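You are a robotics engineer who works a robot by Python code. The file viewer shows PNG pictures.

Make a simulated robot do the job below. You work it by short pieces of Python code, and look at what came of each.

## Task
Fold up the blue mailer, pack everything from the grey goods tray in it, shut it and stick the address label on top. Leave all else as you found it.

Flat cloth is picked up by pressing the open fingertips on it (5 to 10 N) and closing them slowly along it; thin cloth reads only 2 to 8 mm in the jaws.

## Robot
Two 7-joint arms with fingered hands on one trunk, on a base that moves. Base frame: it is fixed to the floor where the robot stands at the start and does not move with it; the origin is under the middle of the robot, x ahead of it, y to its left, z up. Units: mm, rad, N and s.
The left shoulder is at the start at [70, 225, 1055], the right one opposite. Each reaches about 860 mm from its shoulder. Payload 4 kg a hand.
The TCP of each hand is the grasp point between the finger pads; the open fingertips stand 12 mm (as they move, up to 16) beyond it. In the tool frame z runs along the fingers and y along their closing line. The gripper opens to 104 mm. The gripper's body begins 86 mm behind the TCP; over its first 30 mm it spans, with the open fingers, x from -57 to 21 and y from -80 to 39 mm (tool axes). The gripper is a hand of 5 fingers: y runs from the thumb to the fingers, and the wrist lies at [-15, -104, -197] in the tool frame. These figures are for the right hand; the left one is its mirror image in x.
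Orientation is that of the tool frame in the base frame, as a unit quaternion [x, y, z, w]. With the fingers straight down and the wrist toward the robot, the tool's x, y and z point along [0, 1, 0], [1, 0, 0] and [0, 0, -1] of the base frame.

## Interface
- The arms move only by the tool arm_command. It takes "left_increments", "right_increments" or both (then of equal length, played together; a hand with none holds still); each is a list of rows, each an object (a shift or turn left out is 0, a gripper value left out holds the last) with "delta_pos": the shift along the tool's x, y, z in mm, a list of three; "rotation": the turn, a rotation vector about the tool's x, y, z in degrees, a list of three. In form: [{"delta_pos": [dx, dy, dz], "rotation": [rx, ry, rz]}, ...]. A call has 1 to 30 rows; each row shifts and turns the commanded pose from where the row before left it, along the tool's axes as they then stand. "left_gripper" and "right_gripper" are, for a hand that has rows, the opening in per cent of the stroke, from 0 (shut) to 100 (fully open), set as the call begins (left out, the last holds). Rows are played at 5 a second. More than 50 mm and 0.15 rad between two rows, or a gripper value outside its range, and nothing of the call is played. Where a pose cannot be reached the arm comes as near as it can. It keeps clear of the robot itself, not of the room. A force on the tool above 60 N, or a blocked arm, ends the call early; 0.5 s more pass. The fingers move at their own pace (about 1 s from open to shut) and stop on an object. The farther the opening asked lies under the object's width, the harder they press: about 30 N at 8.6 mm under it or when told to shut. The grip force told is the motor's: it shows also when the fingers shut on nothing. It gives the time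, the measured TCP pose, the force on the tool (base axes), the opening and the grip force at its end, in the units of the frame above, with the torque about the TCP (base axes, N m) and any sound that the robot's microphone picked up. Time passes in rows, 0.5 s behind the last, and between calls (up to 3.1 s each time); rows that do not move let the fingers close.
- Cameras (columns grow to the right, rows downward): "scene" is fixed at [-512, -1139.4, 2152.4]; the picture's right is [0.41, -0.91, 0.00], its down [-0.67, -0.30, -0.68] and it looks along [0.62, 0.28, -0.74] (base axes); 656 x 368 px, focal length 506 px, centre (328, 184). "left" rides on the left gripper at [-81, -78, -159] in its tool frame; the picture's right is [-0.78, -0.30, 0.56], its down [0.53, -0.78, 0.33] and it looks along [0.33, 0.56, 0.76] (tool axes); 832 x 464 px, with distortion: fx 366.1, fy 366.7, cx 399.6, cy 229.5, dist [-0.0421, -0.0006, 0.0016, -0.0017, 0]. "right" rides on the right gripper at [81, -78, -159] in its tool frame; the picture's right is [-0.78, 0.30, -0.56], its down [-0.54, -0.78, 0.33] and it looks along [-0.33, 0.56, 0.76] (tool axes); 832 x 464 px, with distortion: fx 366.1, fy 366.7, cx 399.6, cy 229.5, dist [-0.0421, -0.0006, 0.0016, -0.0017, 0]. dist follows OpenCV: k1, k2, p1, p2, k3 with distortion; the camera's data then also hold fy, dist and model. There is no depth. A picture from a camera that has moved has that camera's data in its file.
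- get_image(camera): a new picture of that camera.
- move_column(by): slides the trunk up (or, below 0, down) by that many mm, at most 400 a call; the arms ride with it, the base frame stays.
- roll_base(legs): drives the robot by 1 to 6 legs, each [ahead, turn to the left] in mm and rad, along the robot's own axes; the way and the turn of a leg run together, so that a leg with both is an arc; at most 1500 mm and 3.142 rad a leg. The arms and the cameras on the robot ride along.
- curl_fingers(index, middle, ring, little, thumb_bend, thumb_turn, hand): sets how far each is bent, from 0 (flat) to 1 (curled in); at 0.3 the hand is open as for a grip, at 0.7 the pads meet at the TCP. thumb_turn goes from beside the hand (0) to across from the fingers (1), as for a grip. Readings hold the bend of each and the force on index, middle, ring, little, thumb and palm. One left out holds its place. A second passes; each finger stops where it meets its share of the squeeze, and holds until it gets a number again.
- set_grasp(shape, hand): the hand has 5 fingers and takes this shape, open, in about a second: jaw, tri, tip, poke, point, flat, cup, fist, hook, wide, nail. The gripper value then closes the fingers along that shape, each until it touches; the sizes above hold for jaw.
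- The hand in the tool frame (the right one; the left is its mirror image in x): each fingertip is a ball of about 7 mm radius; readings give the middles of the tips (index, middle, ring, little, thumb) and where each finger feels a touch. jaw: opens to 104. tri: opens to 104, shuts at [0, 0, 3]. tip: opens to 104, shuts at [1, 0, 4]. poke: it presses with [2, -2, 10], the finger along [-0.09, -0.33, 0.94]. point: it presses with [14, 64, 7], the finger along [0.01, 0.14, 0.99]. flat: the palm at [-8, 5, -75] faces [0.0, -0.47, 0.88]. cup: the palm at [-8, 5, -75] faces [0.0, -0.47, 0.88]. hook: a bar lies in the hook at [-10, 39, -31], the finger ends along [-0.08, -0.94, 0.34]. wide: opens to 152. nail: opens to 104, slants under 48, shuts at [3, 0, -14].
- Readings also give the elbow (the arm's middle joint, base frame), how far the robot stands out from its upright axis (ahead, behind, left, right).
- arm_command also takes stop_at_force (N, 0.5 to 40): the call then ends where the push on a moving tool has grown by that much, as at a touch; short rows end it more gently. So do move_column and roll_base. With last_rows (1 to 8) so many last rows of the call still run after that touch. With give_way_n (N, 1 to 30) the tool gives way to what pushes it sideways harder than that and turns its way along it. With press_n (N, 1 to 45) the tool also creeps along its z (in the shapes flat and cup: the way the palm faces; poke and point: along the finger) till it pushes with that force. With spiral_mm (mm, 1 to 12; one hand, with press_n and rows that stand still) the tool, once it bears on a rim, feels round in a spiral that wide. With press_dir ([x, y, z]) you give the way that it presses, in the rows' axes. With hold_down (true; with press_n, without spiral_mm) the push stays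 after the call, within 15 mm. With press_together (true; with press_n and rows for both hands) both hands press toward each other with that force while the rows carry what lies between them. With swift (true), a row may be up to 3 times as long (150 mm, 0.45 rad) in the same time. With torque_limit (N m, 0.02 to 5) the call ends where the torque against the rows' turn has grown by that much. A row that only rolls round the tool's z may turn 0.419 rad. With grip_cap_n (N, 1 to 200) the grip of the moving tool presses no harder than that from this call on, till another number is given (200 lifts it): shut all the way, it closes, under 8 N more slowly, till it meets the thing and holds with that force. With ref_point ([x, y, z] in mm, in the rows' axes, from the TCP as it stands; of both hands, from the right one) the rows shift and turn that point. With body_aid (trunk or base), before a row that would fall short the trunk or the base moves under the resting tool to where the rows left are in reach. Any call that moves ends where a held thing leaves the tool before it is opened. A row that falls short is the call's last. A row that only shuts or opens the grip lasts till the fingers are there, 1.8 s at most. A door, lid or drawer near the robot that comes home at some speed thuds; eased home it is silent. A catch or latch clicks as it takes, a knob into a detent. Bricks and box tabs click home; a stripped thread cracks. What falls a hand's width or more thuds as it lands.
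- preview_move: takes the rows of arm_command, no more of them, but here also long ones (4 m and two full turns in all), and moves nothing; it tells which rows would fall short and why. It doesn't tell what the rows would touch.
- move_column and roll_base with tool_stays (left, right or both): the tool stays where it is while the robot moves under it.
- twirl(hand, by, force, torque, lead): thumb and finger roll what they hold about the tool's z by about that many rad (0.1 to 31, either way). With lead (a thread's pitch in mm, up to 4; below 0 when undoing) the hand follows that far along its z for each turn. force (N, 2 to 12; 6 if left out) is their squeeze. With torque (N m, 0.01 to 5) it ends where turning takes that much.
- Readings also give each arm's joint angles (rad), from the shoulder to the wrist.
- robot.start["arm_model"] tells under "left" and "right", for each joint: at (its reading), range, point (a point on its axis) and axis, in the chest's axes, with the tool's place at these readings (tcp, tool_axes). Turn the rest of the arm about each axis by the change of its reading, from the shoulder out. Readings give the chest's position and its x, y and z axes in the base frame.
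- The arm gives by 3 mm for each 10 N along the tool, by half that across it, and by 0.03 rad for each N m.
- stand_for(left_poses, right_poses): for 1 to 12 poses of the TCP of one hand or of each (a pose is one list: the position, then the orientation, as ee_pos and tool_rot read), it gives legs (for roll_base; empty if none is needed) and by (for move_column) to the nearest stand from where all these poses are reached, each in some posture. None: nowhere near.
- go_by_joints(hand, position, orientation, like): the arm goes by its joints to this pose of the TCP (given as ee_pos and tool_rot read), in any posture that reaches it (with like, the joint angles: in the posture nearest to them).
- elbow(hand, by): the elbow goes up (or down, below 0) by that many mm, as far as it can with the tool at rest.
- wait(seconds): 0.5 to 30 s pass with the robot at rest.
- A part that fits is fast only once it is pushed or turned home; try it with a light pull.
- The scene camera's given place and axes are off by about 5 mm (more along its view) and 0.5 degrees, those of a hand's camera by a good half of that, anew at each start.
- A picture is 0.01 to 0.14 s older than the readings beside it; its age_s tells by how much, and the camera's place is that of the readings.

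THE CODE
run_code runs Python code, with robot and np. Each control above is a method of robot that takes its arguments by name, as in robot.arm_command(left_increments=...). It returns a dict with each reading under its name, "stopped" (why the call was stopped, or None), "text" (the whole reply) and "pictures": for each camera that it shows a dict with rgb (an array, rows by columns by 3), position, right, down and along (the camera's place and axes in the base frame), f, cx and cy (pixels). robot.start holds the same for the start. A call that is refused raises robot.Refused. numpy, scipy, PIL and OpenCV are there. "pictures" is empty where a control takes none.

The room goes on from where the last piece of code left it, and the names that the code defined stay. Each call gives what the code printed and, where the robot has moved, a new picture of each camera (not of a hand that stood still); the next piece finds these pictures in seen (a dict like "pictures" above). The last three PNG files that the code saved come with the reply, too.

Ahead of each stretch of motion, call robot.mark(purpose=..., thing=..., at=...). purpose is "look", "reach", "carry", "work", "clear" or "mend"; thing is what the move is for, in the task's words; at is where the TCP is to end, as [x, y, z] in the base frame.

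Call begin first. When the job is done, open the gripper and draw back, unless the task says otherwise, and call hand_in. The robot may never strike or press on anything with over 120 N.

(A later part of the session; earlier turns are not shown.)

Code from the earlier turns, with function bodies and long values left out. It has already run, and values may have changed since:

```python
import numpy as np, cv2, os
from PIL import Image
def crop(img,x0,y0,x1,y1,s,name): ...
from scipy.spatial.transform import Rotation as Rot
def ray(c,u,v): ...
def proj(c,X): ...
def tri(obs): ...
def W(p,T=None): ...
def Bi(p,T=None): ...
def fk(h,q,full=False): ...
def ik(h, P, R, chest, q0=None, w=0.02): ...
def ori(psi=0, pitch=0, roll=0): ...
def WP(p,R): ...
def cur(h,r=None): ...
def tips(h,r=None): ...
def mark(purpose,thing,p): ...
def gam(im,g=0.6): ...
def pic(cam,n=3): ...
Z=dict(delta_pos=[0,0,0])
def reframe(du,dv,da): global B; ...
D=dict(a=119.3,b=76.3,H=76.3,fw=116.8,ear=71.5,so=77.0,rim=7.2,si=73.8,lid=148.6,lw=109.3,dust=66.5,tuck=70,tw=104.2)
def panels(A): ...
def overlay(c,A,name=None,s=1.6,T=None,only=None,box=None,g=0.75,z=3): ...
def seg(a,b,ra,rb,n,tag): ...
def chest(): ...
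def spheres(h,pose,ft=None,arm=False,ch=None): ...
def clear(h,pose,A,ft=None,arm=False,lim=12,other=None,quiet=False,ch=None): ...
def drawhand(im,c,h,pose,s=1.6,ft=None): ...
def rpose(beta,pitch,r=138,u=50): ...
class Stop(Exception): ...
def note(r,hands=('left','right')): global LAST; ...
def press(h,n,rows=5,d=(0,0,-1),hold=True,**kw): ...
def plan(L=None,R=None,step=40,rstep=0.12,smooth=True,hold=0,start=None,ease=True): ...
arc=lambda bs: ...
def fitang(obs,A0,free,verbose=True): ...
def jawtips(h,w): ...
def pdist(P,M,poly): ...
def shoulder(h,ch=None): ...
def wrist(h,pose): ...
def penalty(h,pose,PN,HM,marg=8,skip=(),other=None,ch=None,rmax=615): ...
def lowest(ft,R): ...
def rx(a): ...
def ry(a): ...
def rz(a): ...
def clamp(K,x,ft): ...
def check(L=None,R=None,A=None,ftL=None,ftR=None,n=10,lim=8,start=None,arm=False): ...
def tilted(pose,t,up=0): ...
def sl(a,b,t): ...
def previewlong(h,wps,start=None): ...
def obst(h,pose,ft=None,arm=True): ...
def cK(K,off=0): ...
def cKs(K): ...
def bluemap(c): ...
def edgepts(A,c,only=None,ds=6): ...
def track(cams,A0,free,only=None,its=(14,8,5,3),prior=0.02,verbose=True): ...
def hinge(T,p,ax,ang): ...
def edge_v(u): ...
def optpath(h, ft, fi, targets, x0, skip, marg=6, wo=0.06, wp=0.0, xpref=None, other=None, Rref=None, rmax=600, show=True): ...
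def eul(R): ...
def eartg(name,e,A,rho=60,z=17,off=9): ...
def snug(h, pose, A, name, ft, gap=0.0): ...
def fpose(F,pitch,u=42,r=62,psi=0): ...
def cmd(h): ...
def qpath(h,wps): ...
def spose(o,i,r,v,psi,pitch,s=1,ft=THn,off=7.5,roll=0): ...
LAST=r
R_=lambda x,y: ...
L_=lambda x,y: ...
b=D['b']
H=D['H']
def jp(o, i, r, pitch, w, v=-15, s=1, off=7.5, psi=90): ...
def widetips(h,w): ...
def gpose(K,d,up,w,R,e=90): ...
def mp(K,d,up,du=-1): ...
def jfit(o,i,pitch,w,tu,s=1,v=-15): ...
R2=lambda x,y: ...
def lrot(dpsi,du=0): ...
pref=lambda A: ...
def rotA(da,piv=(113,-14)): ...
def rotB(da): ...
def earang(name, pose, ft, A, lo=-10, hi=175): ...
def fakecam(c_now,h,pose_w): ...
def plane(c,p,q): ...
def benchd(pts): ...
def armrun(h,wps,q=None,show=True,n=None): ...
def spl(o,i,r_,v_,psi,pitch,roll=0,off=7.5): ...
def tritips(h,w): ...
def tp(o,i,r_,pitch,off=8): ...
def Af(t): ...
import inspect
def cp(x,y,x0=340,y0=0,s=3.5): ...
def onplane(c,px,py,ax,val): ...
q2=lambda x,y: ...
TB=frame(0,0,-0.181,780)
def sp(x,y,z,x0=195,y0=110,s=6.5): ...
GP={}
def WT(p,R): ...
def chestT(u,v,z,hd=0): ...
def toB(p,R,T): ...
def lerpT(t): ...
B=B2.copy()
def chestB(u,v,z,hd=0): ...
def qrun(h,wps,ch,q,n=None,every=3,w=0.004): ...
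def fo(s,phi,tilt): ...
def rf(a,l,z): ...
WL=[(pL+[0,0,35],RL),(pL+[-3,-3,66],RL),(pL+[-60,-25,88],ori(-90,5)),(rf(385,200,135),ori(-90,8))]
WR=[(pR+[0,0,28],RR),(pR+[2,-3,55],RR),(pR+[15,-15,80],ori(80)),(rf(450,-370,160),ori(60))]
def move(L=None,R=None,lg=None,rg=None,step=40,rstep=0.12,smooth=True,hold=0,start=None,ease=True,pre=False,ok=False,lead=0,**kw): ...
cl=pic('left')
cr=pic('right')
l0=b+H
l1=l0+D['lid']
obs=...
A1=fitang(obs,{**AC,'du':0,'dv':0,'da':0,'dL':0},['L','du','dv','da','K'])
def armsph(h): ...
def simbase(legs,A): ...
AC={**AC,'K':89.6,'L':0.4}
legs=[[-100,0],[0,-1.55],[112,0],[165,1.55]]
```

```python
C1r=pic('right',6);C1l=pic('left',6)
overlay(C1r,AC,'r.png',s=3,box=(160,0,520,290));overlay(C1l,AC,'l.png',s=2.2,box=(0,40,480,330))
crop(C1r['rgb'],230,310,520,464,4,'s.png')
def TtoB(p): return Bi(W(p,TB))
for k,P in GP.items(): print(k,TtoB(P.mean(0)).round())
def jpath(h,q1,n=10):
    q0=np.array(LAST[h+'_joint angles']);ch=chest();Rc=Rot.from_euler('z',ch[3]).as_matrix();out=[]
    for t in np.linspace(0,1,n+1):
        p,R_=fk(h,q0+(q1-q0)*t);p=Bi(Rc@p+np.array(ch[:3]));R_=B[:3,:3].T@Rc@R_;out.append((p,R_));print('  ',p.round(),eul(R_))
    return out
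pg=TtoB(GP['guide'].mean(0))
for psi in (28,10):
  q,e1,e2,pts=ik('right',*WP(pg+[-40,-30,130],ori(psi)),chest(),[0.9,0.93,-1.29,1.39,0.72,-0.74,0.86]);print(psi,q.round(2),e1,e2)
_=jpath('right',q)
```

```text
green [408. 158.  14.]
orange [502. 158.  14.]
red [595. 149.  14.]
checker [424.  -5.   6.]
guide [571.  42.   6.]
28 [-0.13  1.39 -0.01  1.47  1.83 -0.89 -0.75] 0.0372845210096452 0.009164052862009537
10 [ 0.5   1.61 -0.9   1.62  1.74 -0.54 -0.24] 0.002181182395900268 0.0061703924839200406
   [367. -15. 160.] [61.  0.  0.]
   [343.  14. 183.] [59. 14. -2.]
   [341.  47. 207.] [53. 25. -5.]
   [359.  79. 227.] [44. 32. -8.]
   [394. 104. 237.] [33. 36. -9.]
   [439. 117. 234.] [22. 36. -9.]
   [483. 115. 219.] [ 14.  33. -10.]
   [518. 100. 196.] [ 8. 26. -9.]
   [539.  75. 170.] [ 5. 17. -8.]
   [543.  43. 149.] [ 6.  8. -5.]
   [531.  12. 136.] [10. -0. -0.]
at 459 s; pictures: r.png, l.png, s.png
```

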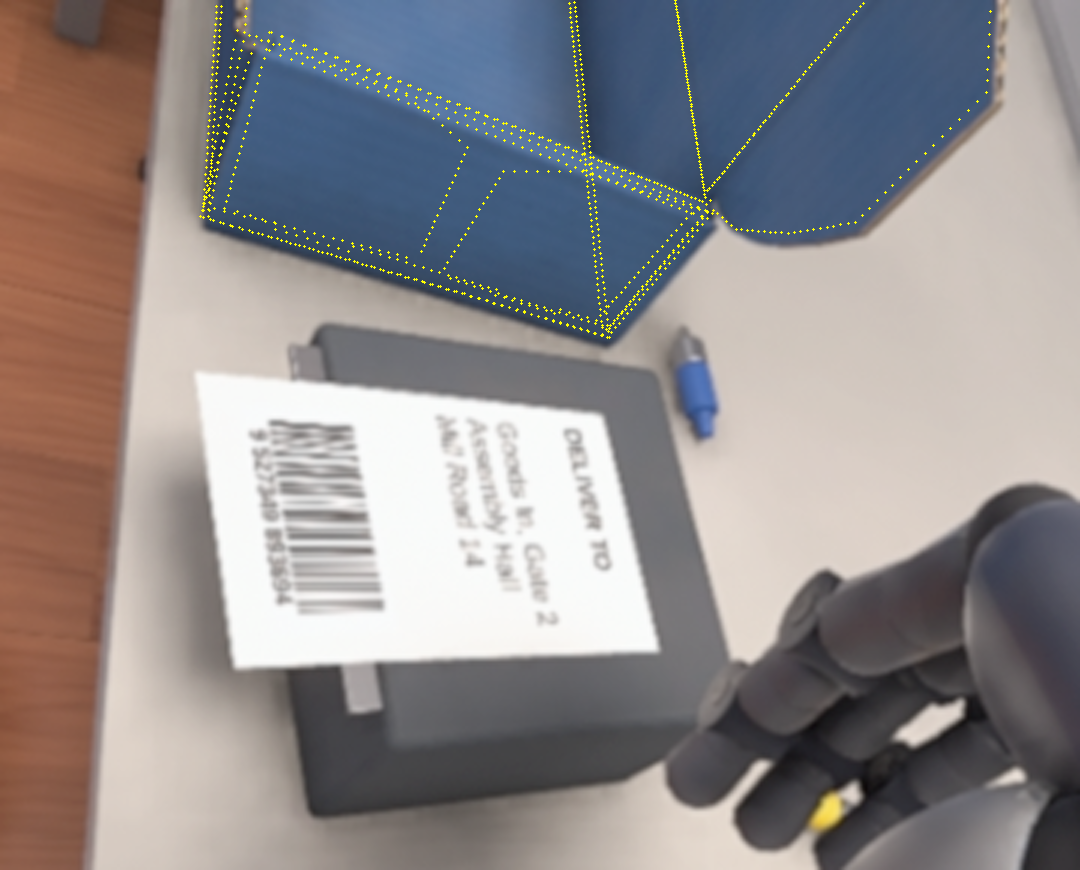

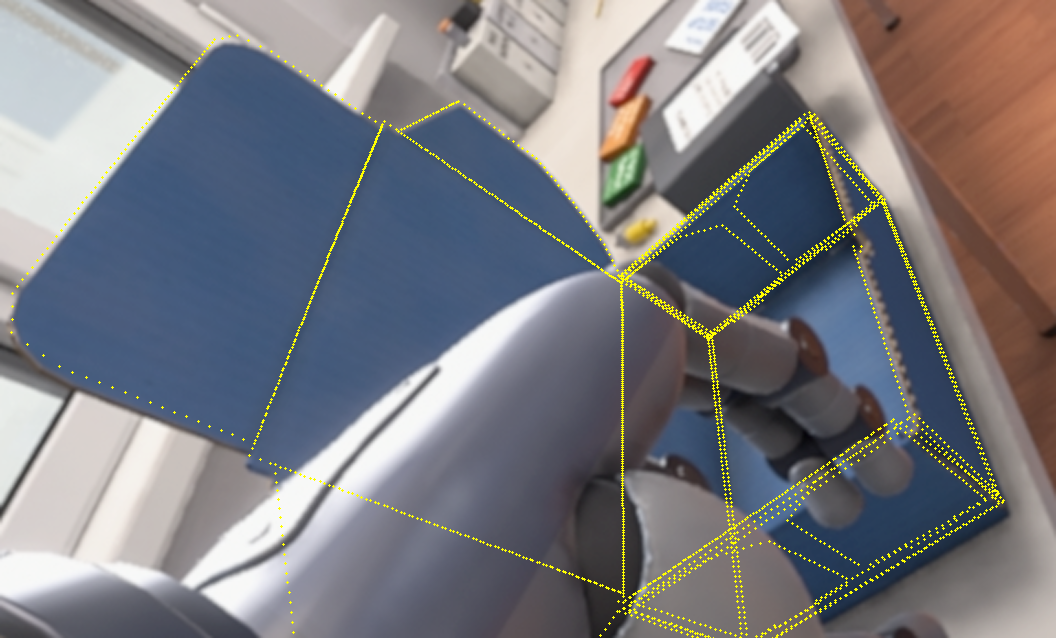

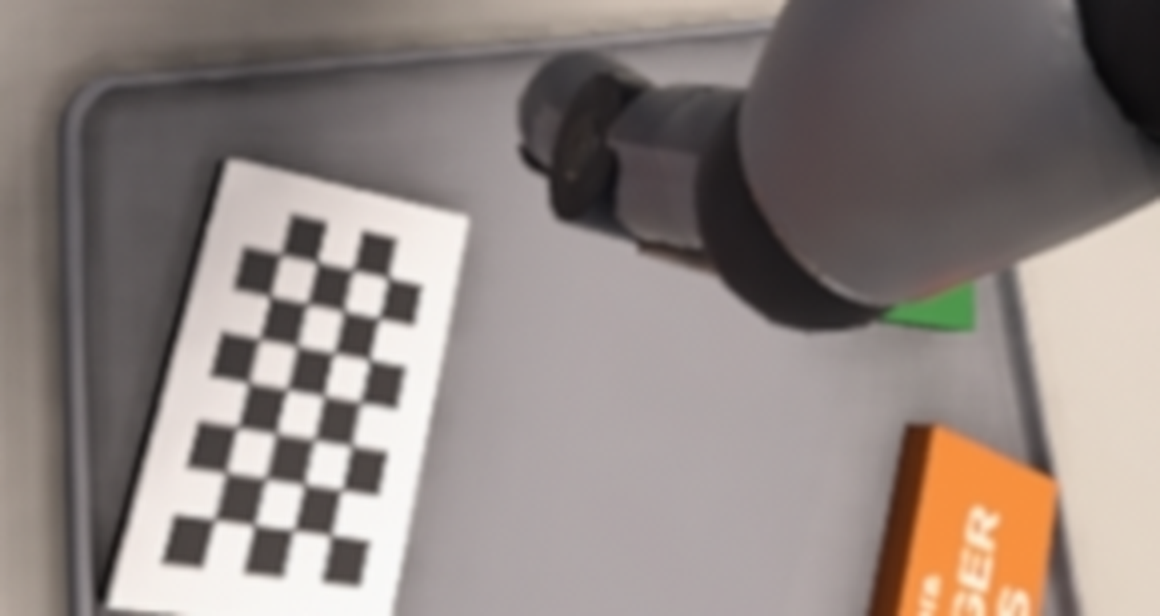

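```python
wr=[([480,15,140],ori(42)),([575,40,95],ori(28))]
_=qrun('right',[cur('right')]+wr,chest(),LAST['right_joint angles'],every=4)
if move(R=wr,pre=True,step=36):
    mark('reach','setup guide',wr[-1][0])
    r=move(R=wr,rg=100,step=36);print(LAST['right_joint angles'])
    C2r=pic('right',6);Image.fromarray(C2r['rgb']).resize((1664,928),Image.LANCZOS).save('r.png')
```

```text
[369. -15. 159.] [ 0.91  1.48 -1.15  1.81 -1.16  0.91  2.19] 0 0 elb [ 551. -344.  425.] wr [468. -53. 356.]
  [441.   5. 149.] [ 0.77  1.5  -1.03  1.63 -1.1   0.87  2.17] 0 0 elb [ 553. -352.  427.] wr [530. -53. 347.]
  [511.  23. 130.] [ 0.79  1.47 -1.09  1.42 -1.04  0.83  2.14] 0 0 elb [ 551. -345.  420.] wr [586. -51. 327.]
  [575.  40.  95.] [ 0.84  1.37 -1.18  1.14 -0.95  0.8   2.06] 0 0 elb [ 544. -321.  400.] wr [637. -45. 292.]
7 rows: ['every row is in reach']
t 461.3 stopped: None
   left box [-203.4  -85.5  140.1] F [0.6 0.3 0.1] w 32.5 ff [0.0, 0.1, 0.0, 0.0, 0.0, 0.0]
   right box [571.2  40.7  96.2] F [-0.5  0.   0.1] w 97.2 ff [0.0, 0.1, 0.1, 0.0, 0.1, 0.1]
   > stops so far: 1, the hardest at 63 N
[1.548, 1.363, -2.096, 1.143, -0.634, 0.705, 1.929]
at 464 s; pictures: scene, right, r.png
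```

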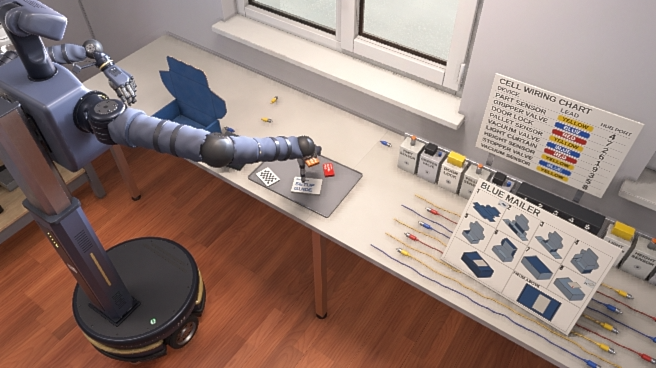

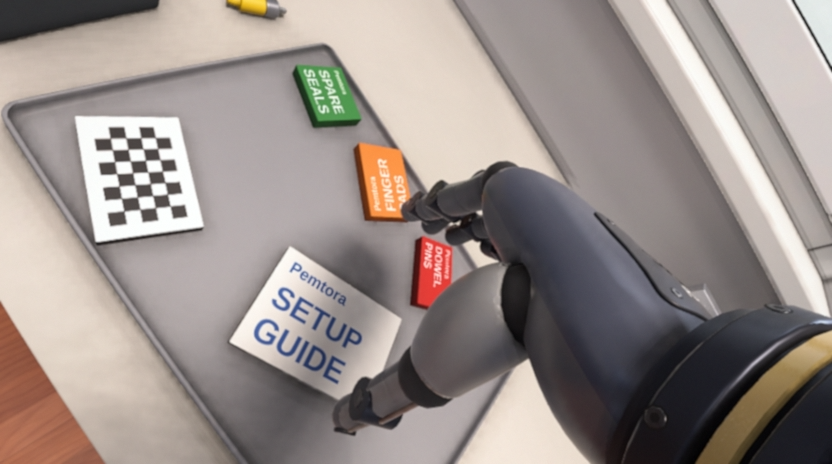

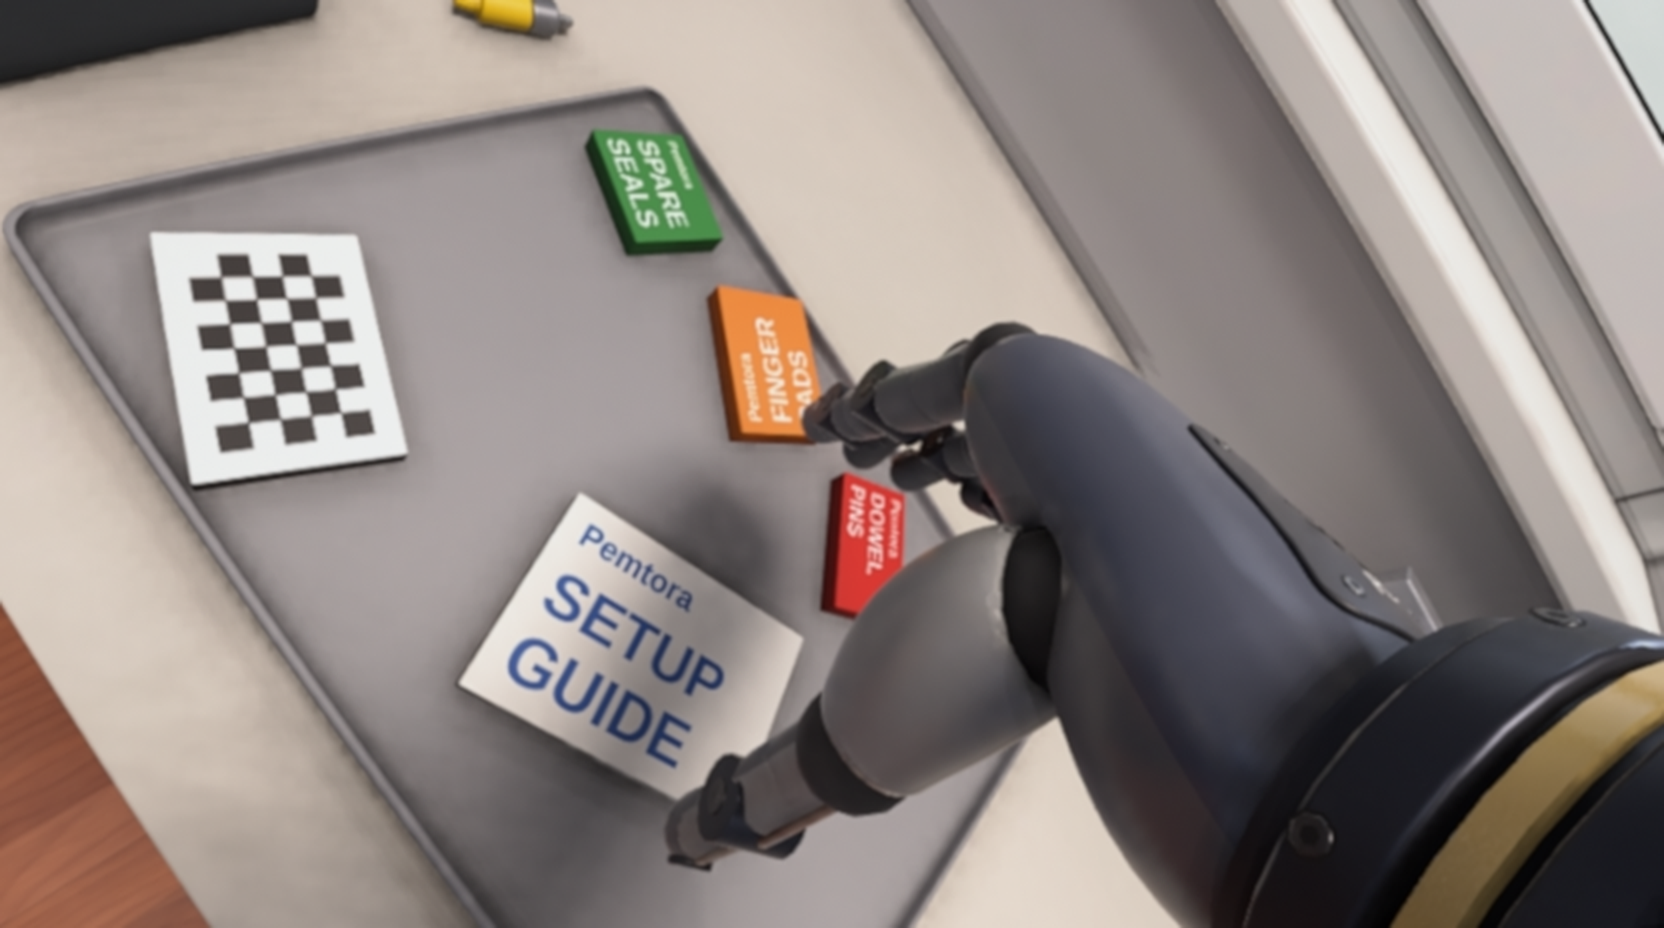

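```python
crop(C2r['rgb'],220,235,420,415,6,'a.png');crop(C2r['rgb'],280,50,470,320,4.5,'b.png');crop(C2r['rgb'],60,100,220,255,6.5,'c.png')
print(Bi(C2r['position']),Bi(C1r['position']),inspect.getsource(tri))
```

```text
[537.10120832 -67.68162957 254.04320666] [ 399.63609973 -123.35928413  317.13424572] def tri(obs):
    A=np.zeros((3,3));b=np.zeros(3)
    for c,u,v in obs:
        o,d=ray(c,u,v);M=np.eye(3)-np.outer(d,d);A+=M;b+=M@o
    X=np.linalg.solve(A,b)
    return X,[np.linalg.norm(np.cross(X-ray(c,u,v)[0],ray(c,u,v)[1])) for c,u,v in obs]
at 464 s; pictures: a.png, b.png, c.png
```

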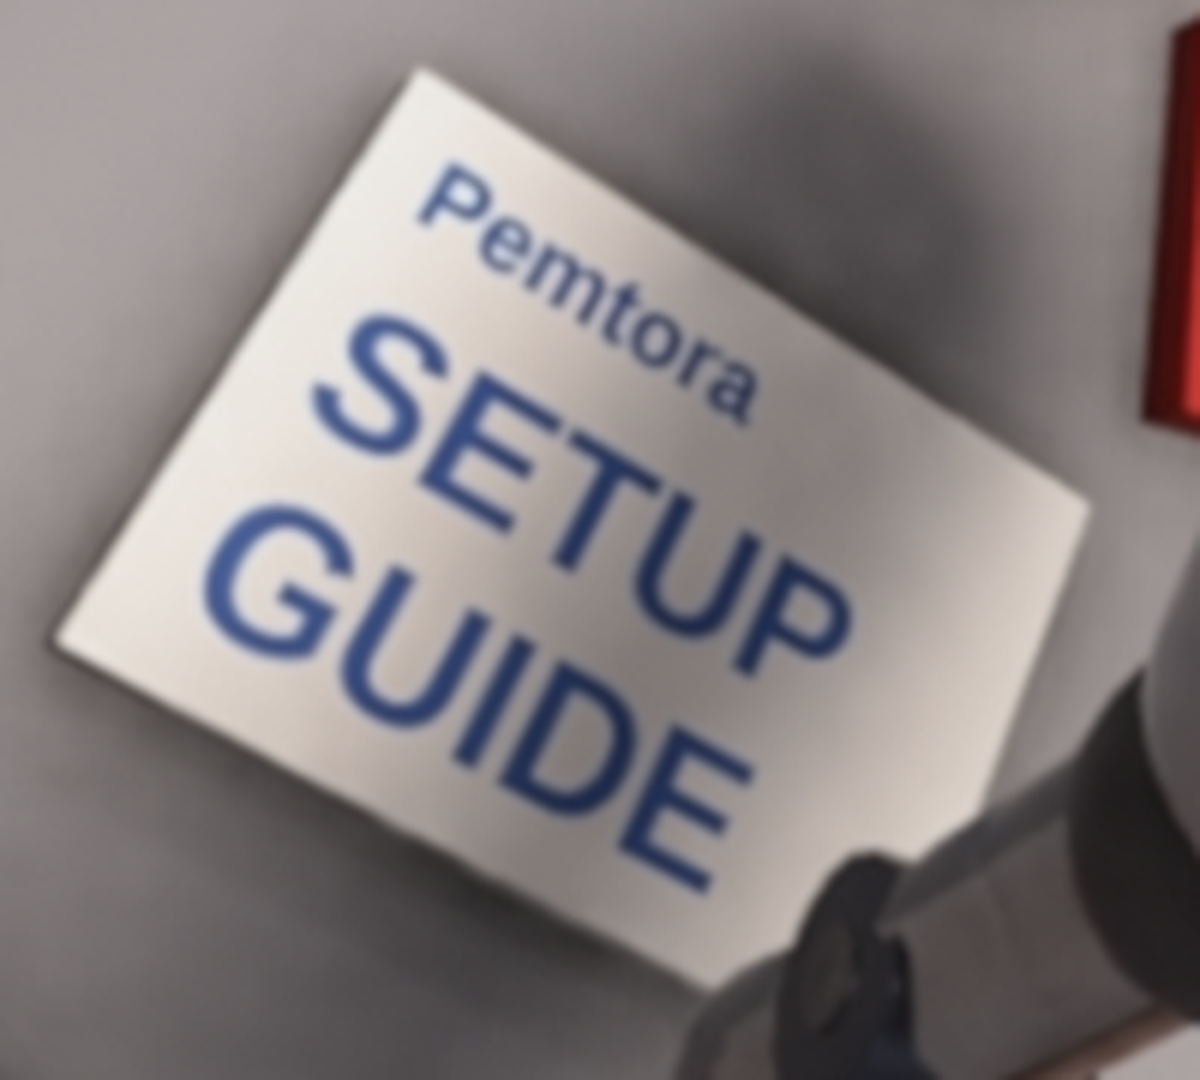

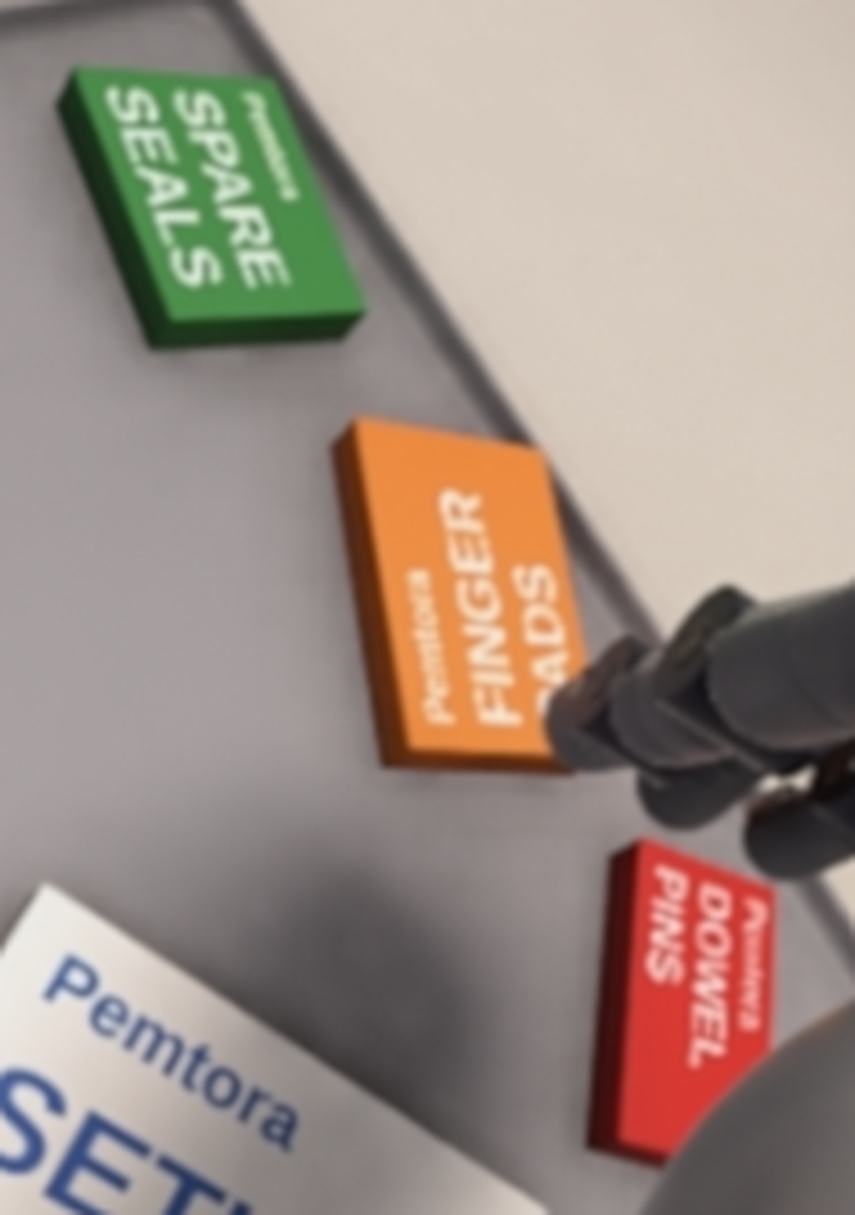

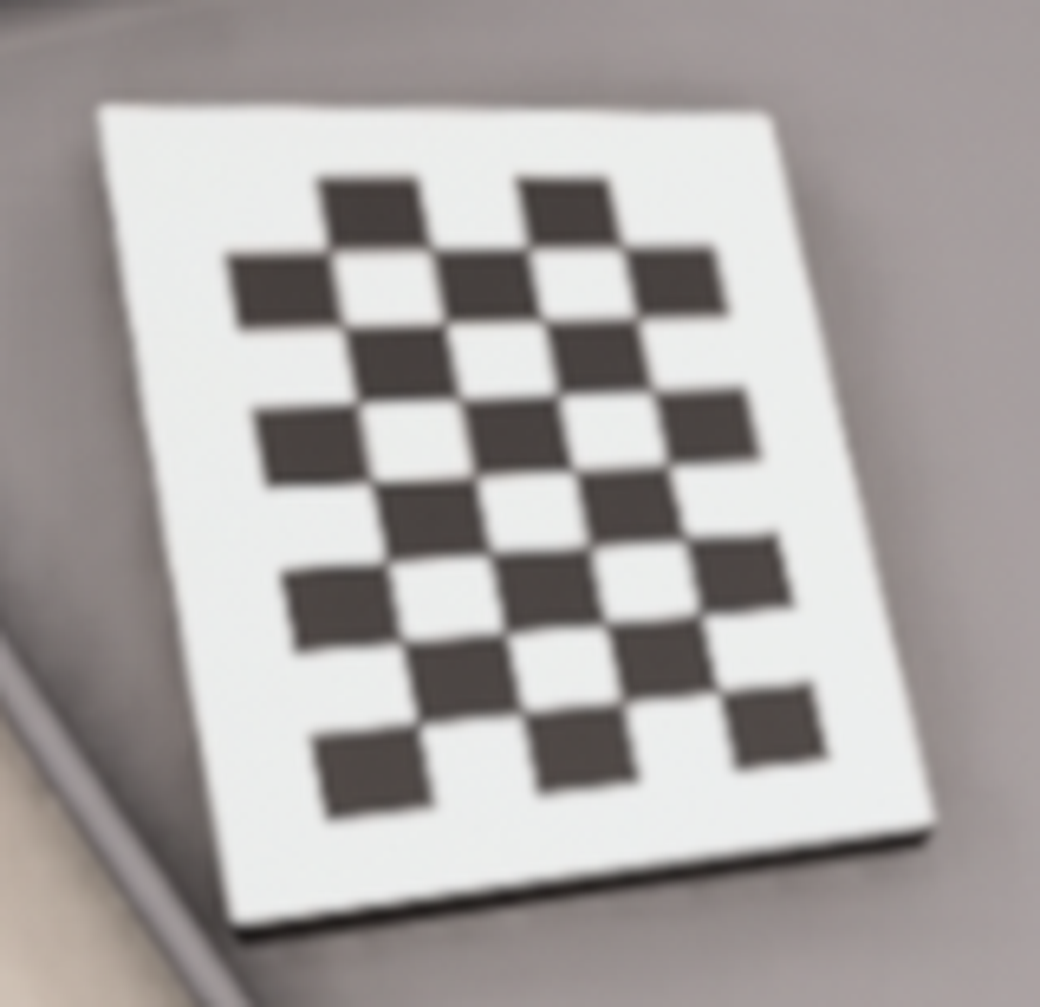

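```python
qa=lambda x,y:cp(x,y,220,235,6);qb=lambda x,y:cp(x,y,280,50,4.5);qc=lambda x,y:cp(x,y,60,100,6.5);q1=lambda x,y:cp(x,y,230,310,4)
def T2(*o):
    X,e=tri([(c,*p) for c,p in o]);return Bi(X).round(1),np.round(e,1)
print('checker TL',T2((C2r,qc(97,103)),(C1r,q1(226,157))),'TR',T2((C2r,qc(769,115)),(C1r,q1(469,216))),'BL',T2((C2r,qc(231,925)),(C1r,q1(107,607))))
print('cross',T2((C2r,qc(331,251)),(C1r,q1(280,250))),T2((C2r,qc(624,247)),(C1r,q1(390,280))))
print('orange',T2((C2r,qb(357,417)),(C1r,q1(936,425))),T2((C2r,qb(545,453)),(C1r,q1(1058,484))),'bot',T2((C2r,qb(332,447)),(C1r,q1(906,426))))
print('green',T2((C2r,qb(366,313)),(C1r,q1(974,329))))
def vert(c,pt,pb,zb):
    b_=onplane(c,*pb,2,zb);o,d=ray(c,*pt);o=Bi(o);d=d@B[:3,:3];t=np.dot((b_-o)[:2],d[:2])/np.dot(d[:2],d[:2]);return (o+t*d)[2]-zb
print('thick checker',vert(C2r,qc(936,822),qc(929,842),3),vert(C2r,qc(231,925),qc(238,945),3),'green',vert(C2r,qb(170,320),qb(151,349),3),'orange',vert(C2r,qb(409,751),qb(383,768),3),'red',vert(C2r,qb(618,1142),qb(587,1147),3),'guide',vert(C2r,qa(53,640),qa(45,640),3))
```

```text
checker TL (array([385.1, -25.2,  12.2]), array([0.1, 0.1])) TR (array([402.2,  27.2,  12. ]), array([0.5, 0.5])) BL (array([460.2, -49.6,  13.4]), array([0.5, 0.5]))
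cross (array([404.1, -14.7,  11.3]), array([0.4, 0.4])) (array([412.7,   7.3,  13.8]), array([0.6, 0.6]))
orange (array([466. , 148.7,  16. ]), array([0.7, 0.7])) (array([487.9, 188.6,  15.3]), array([0.7, 0.7])) bot (array([466.7, 148. ,   5.6]), array([0.6, 0.6]))
green (array([446.6, 167.6,  14.9]), array([1., 1.]))
thick checker 5.854963954463301 5.818078977855407 green 9.791878099029873 orange 9.600752268781292 red 9.456509987753236 guide 3.5899123831306667
at 464 s; pictures: none, as the robot has not moved
```

```python
def rect3(P):
    # three corners in order
    a,b_,c=P;e1=b_-a;e2=c-b_;ctr=(a+c)/2
    return ctr.round(1),np.linalg.norm(e1).round(1),np.linalg.norm(e2).round(1),np.degrees(np.arctan2(e1[1],e1[0])).round(1),np.degrees(np.arctan2(e2[1],e2[0])).round(1)
O=lambda q,pts,z:[onplane(C2r,*q(*p),2,z) for p in pts]
print('guide',rect3(O(qa,[(53,640),(418,63),(1093,505)],10)))
print('checker',rect3(O(qc,[(97,103),(769,115),(936,822)],12)),rect3(O(qc,[(769,115),(936,822),(231,925)],12)))
print('green',rect3(O(qb,[(77,67),(170,320),(366,313)],15.5)),rect3(O(qb,[(272,78),(77,67),(170,320)],15.5)))
print('orange',rect3(O(qb,[(545,453),(357,417),(409,751)],15.5)))
print('red',rect3(O(qb,[(778,885),(641,838),(618,1142)],15.5)))
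for p in [(10,215),(120,400),(400,810),(650,90),(780,290),(940,520)]: print('rim',onplane(C2r,p[0]/2,p[1]/2,2,11).round())
print(LAST['right_fingertips'])
```

```text
guide (array([576.9,  33.8,  10. ]), np.float64(73.5), np.float64(104.7), np.float64(115.7), np.float64(25.4))
checker (array([430.9, -11.4,  12. ]), np.float64(54.8), np.float64(78.3), np.float64(71.5), np.float64(-18.0)) (array([431.2, -11.6,  12. ]), np.float64(78.3), np.float64(55.1), np.float64(-18.0), np.float64(-107.8))
green (array([415.1, 151.3,  15.5]), np.float64(54.9), np.float64(44.5), np.float64(-15.3), np.float64(75.8)) (array([414.7, 151.1,  15.5]), np.float64(44.0), np.float64(54.9), np.float64(-103.4), np.float64(-15.3))
orange (array([507.3, 151. ,  15.5]), np.float64(44.9), np.float64(69.3), np.float64(-119.4), np.float64(-29.1))
red (array([598. , 141.1,  15.5]), np.float64(35.6), np.float64(61.0), np.float64(-134.8), np.float64(-47.4))
rim [370. -52.  11.]
rim [431. -53.  11.]
rim [566. -52.  11.]
rim [366. 184.  11.]
rim [478. 184.  11.]
rim [612. 191.  11.]
[[6.4, 57.3, 3.5], [-11.0, 59.1, 4.2], [-27.7, 59.7, 1.1], [-42.3, 54.5, -16.9], [-0.7, -59.7, 2.4]]
at 464 s; pictures: none, as the robot has not moved
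```

```python
def topview(c,u0,u1_,v0,v1,z,s=4,g=0.85,grid=20):
    U,V=np.meshgrid(np.arange(u0,u1_,1/s),np.arange(v1,v0,-1/s));P=np.stack([U.ravel(),V.ravel(),np.full(U.size,z)],1)
    px=proj(c,W(P)).reshape(*U.shape,2).astype(np.float32);im=cv2.remap(gam(c['rgb'],g),px[...,0],px[...,1],cv2.INTER_CUBIC)
    for u in range(int(np.ceil(u0/grid))*grid,int(u1_),grid):
        for v in range(int(np.ceil(v0/grid))*grid,int(v1),grid): cv2.circle(im,(int((u-u0)*s),int((v1-v)*s)),1,(0,0,255),-1)
        cv2.putText(im,str(u),(int((u-u0)*s)-12,12),0,0.38,(0,0,200),1)
    for v in range(int(np.ceil(v0/grid))*grid,int(v1),grid): cv2.putText(im,str(v),(0,int((v1-v)*s)+4),0,0.38,(0,0,200),1)
    return im
Image.fromarray(topview(C2r,350,660,-70,220,5.5)).save('a.png');Image.fromarray(topview(C1r,350,660,-70,220,5.5)).save('b.png')
```

```text
at 464 s; pictures: a.png, b.png
```

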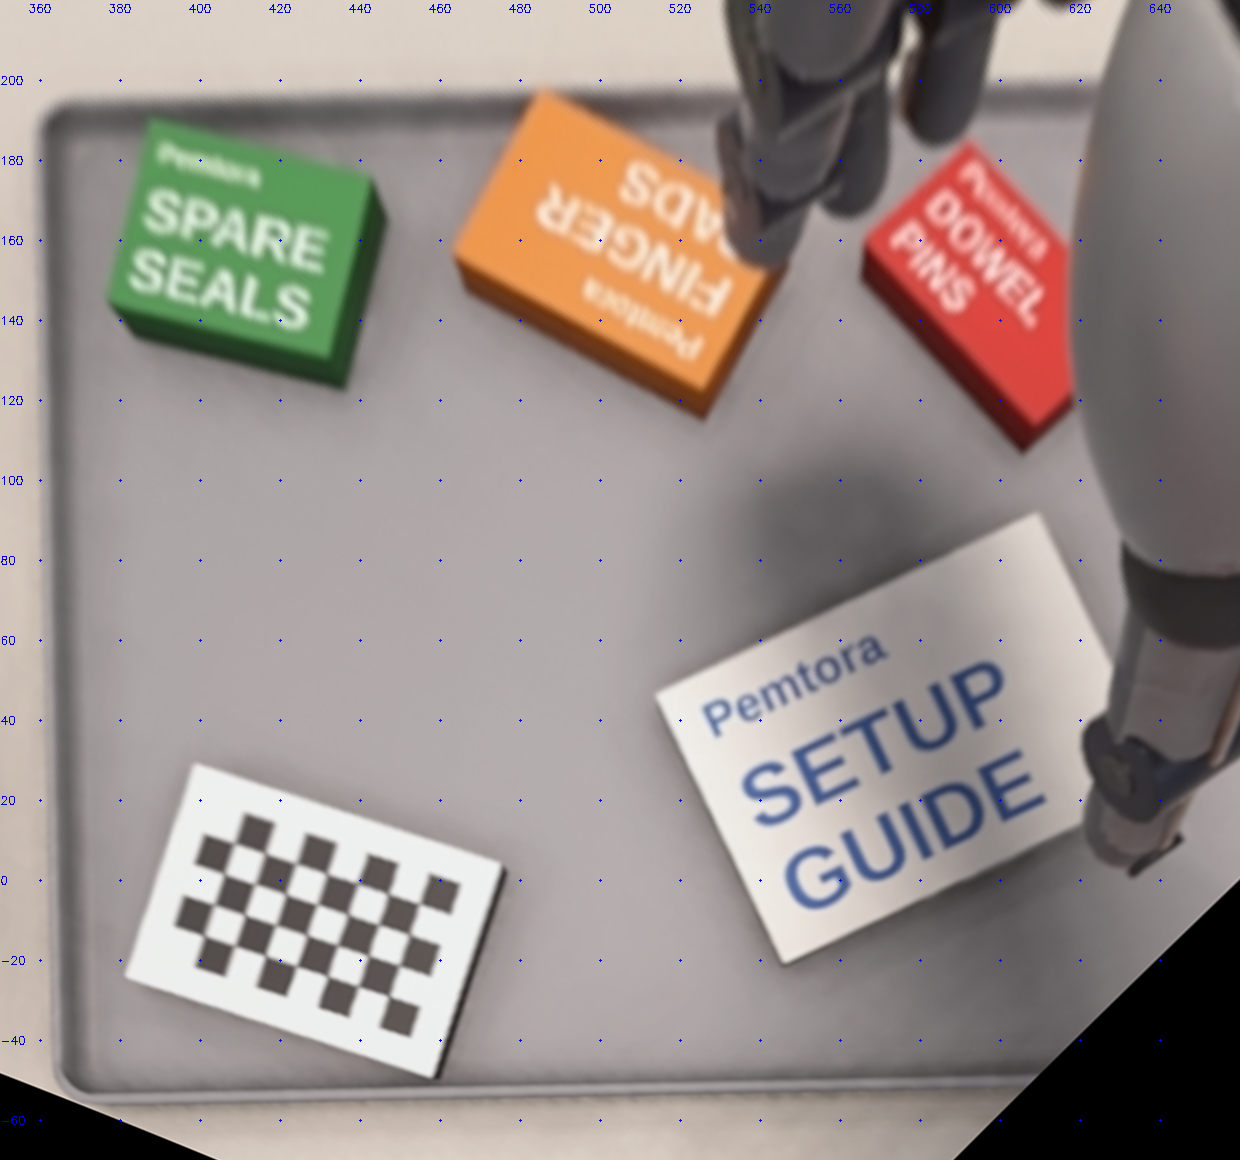

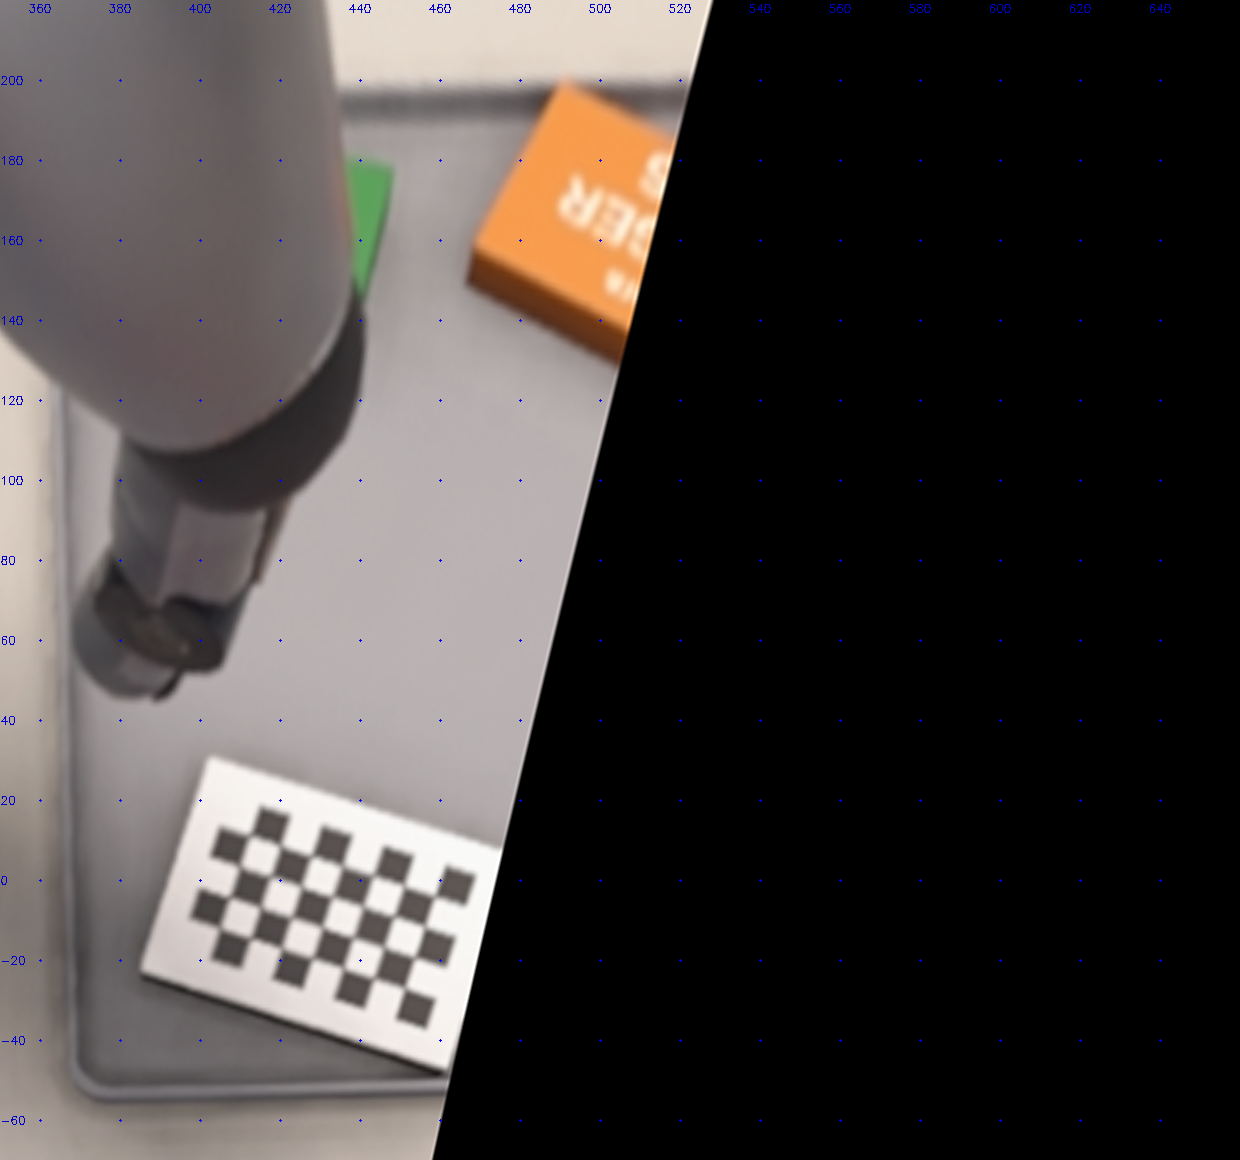

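```python
def grasp_flat(name,ctr,psi,width,dx=5,via=[],margin=14,cap=10,zf=5.5,dy=0,step=22,pn=3):
    R=ori(psi);p=np.array([ctr[0],ctr[1],zf+12+4.])+R[:,0]*dx+R[:,1]*dy
    wr=via+[(p+[0,0,30],R),(p,R)]
    if not move(R=wr,pre=True,step=step): raise Stop('preview')
    mark('reach',name,p-[0,0,4])
    move(R=wr,rg=(width+margin)/1.04,step=step,grip_cap_n=200)
    return p
p=grasp_flat('setup guide',(577,34),25.6,74)
r=press('right',3,rows=4,hold=False);print(tips('right').round(1))
c=pic('right');crop(c['rgb'],200,100,600,464,2.6,'r.png')
```

```text
4 rows: ['every row is in reach']
t 467.3 stopped: None
   left box [-203.2  -85.3  140.1] F [-0.6 -0.1 -0.3] w 32.5 ff [0.0, 0.0, 0.1, 0.0, 0.0, 0.0]
   right box [573.8  32.8  18.8] F [ 0.5 -0.  -0.1] w 88.4 ff [0.0, 0.0, 0.0, 0.0, 0.0, 0.1]
   > stops so far: 1, the hardest at 63 N
t 468.4 stopped: None
   left box [-203.4  -85.5  140.2] F [-0.4 -0.6 -0.6] w 32.5 ff [0.0, 0.1, 0.0, 0.1, 0.0, 0.0]
   right box [576.   32.   16.2] F [-0.2 -0.4  1.5] w 90.0 ff [0.0, 1.3, 0.0, 0.1, 0.0, 0.1]
   > stops so far: 1, the hardest at 63 N
M at [560.7  82.6   3.9] off [-2.7 -1.2 -8.4]
[[548.8  75.7  12.7]
 [563.4  83.8  12.3]
 [578.6  90.9  16.5]
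 [593.6  93.9  31.3]
 [598.7 -14.3  12.9]]
at 468 s; pictures: scene, right, r.png
```

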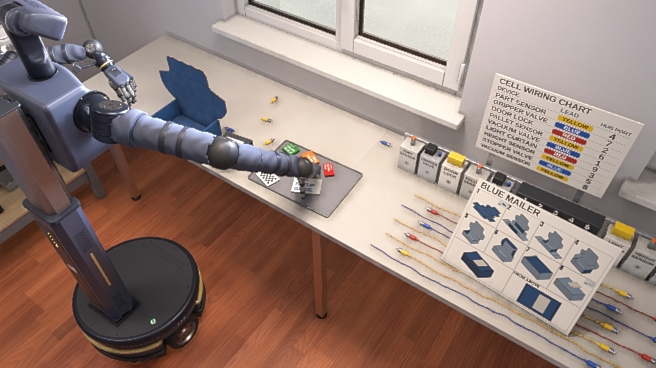

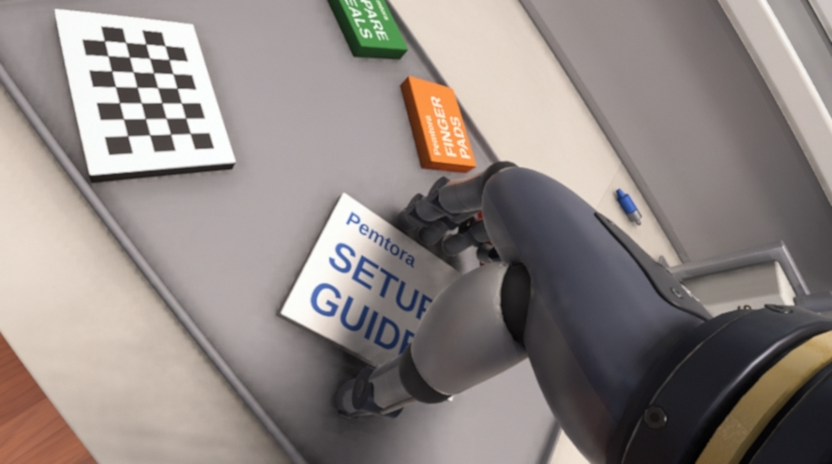

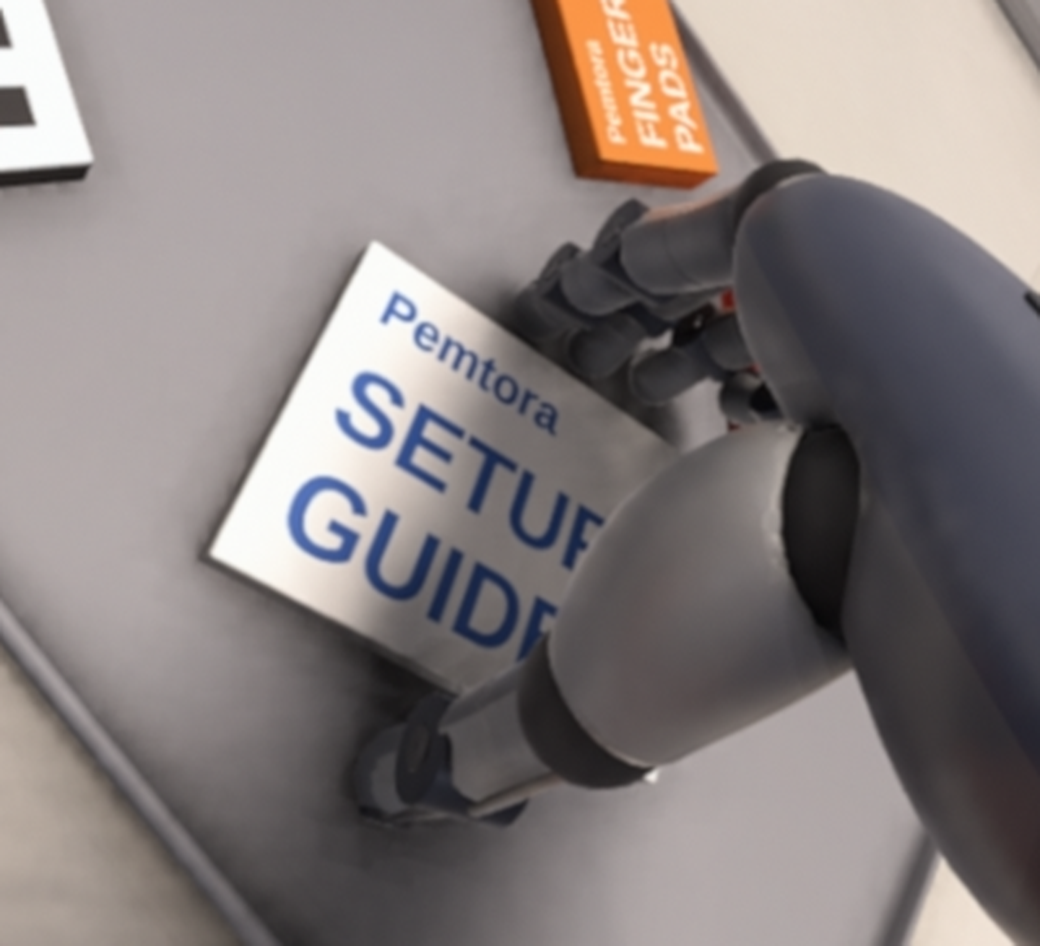

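```python
r=press('right',4,rows=5,hold=False,right_gripper=55,grip_cap_n=10);print(tips('right').round(1))
c=pic('right');crop(c['rgb'],200,100,600,464,2.6,'r.png')
```

```text
t 470.1 stopped: None
   left box [-203.2  -86.9  139.6] F [-0.7  0.4  0.2] w 32.5 ff [0.1, 0.1, 0.0, 0.0, 0.0, 0.0]
   right box [576.   31.6  16.2] F [-0.   0.8  4.2] w 72.1 ff [4.2, 5.3, 1.2, 0.0, 10.1, 0.0]
   > stops so far: 1, the hardest at 63 N
I at [555.   62.   12.2] off [ 3.  -4.9 -0.3]
M at [568.4  70.4   8.9] off [ 0.2 -3.9 -3.4]
R at [585.   76.   13.8] off [ 1.8 -3.5 -2.5]
T at [591.4  -3.6  11.6] off [-2.7  3.5 -0.7]
[[552.   66.9  12.5]
 [568.2  74.3  12.3]
 [583.2  79.5  16.3]
 [598.7  80.6  25.6]
 [594.2  -7.1  12.3]]
at 470 s; pictures: scene, right, r.png
```

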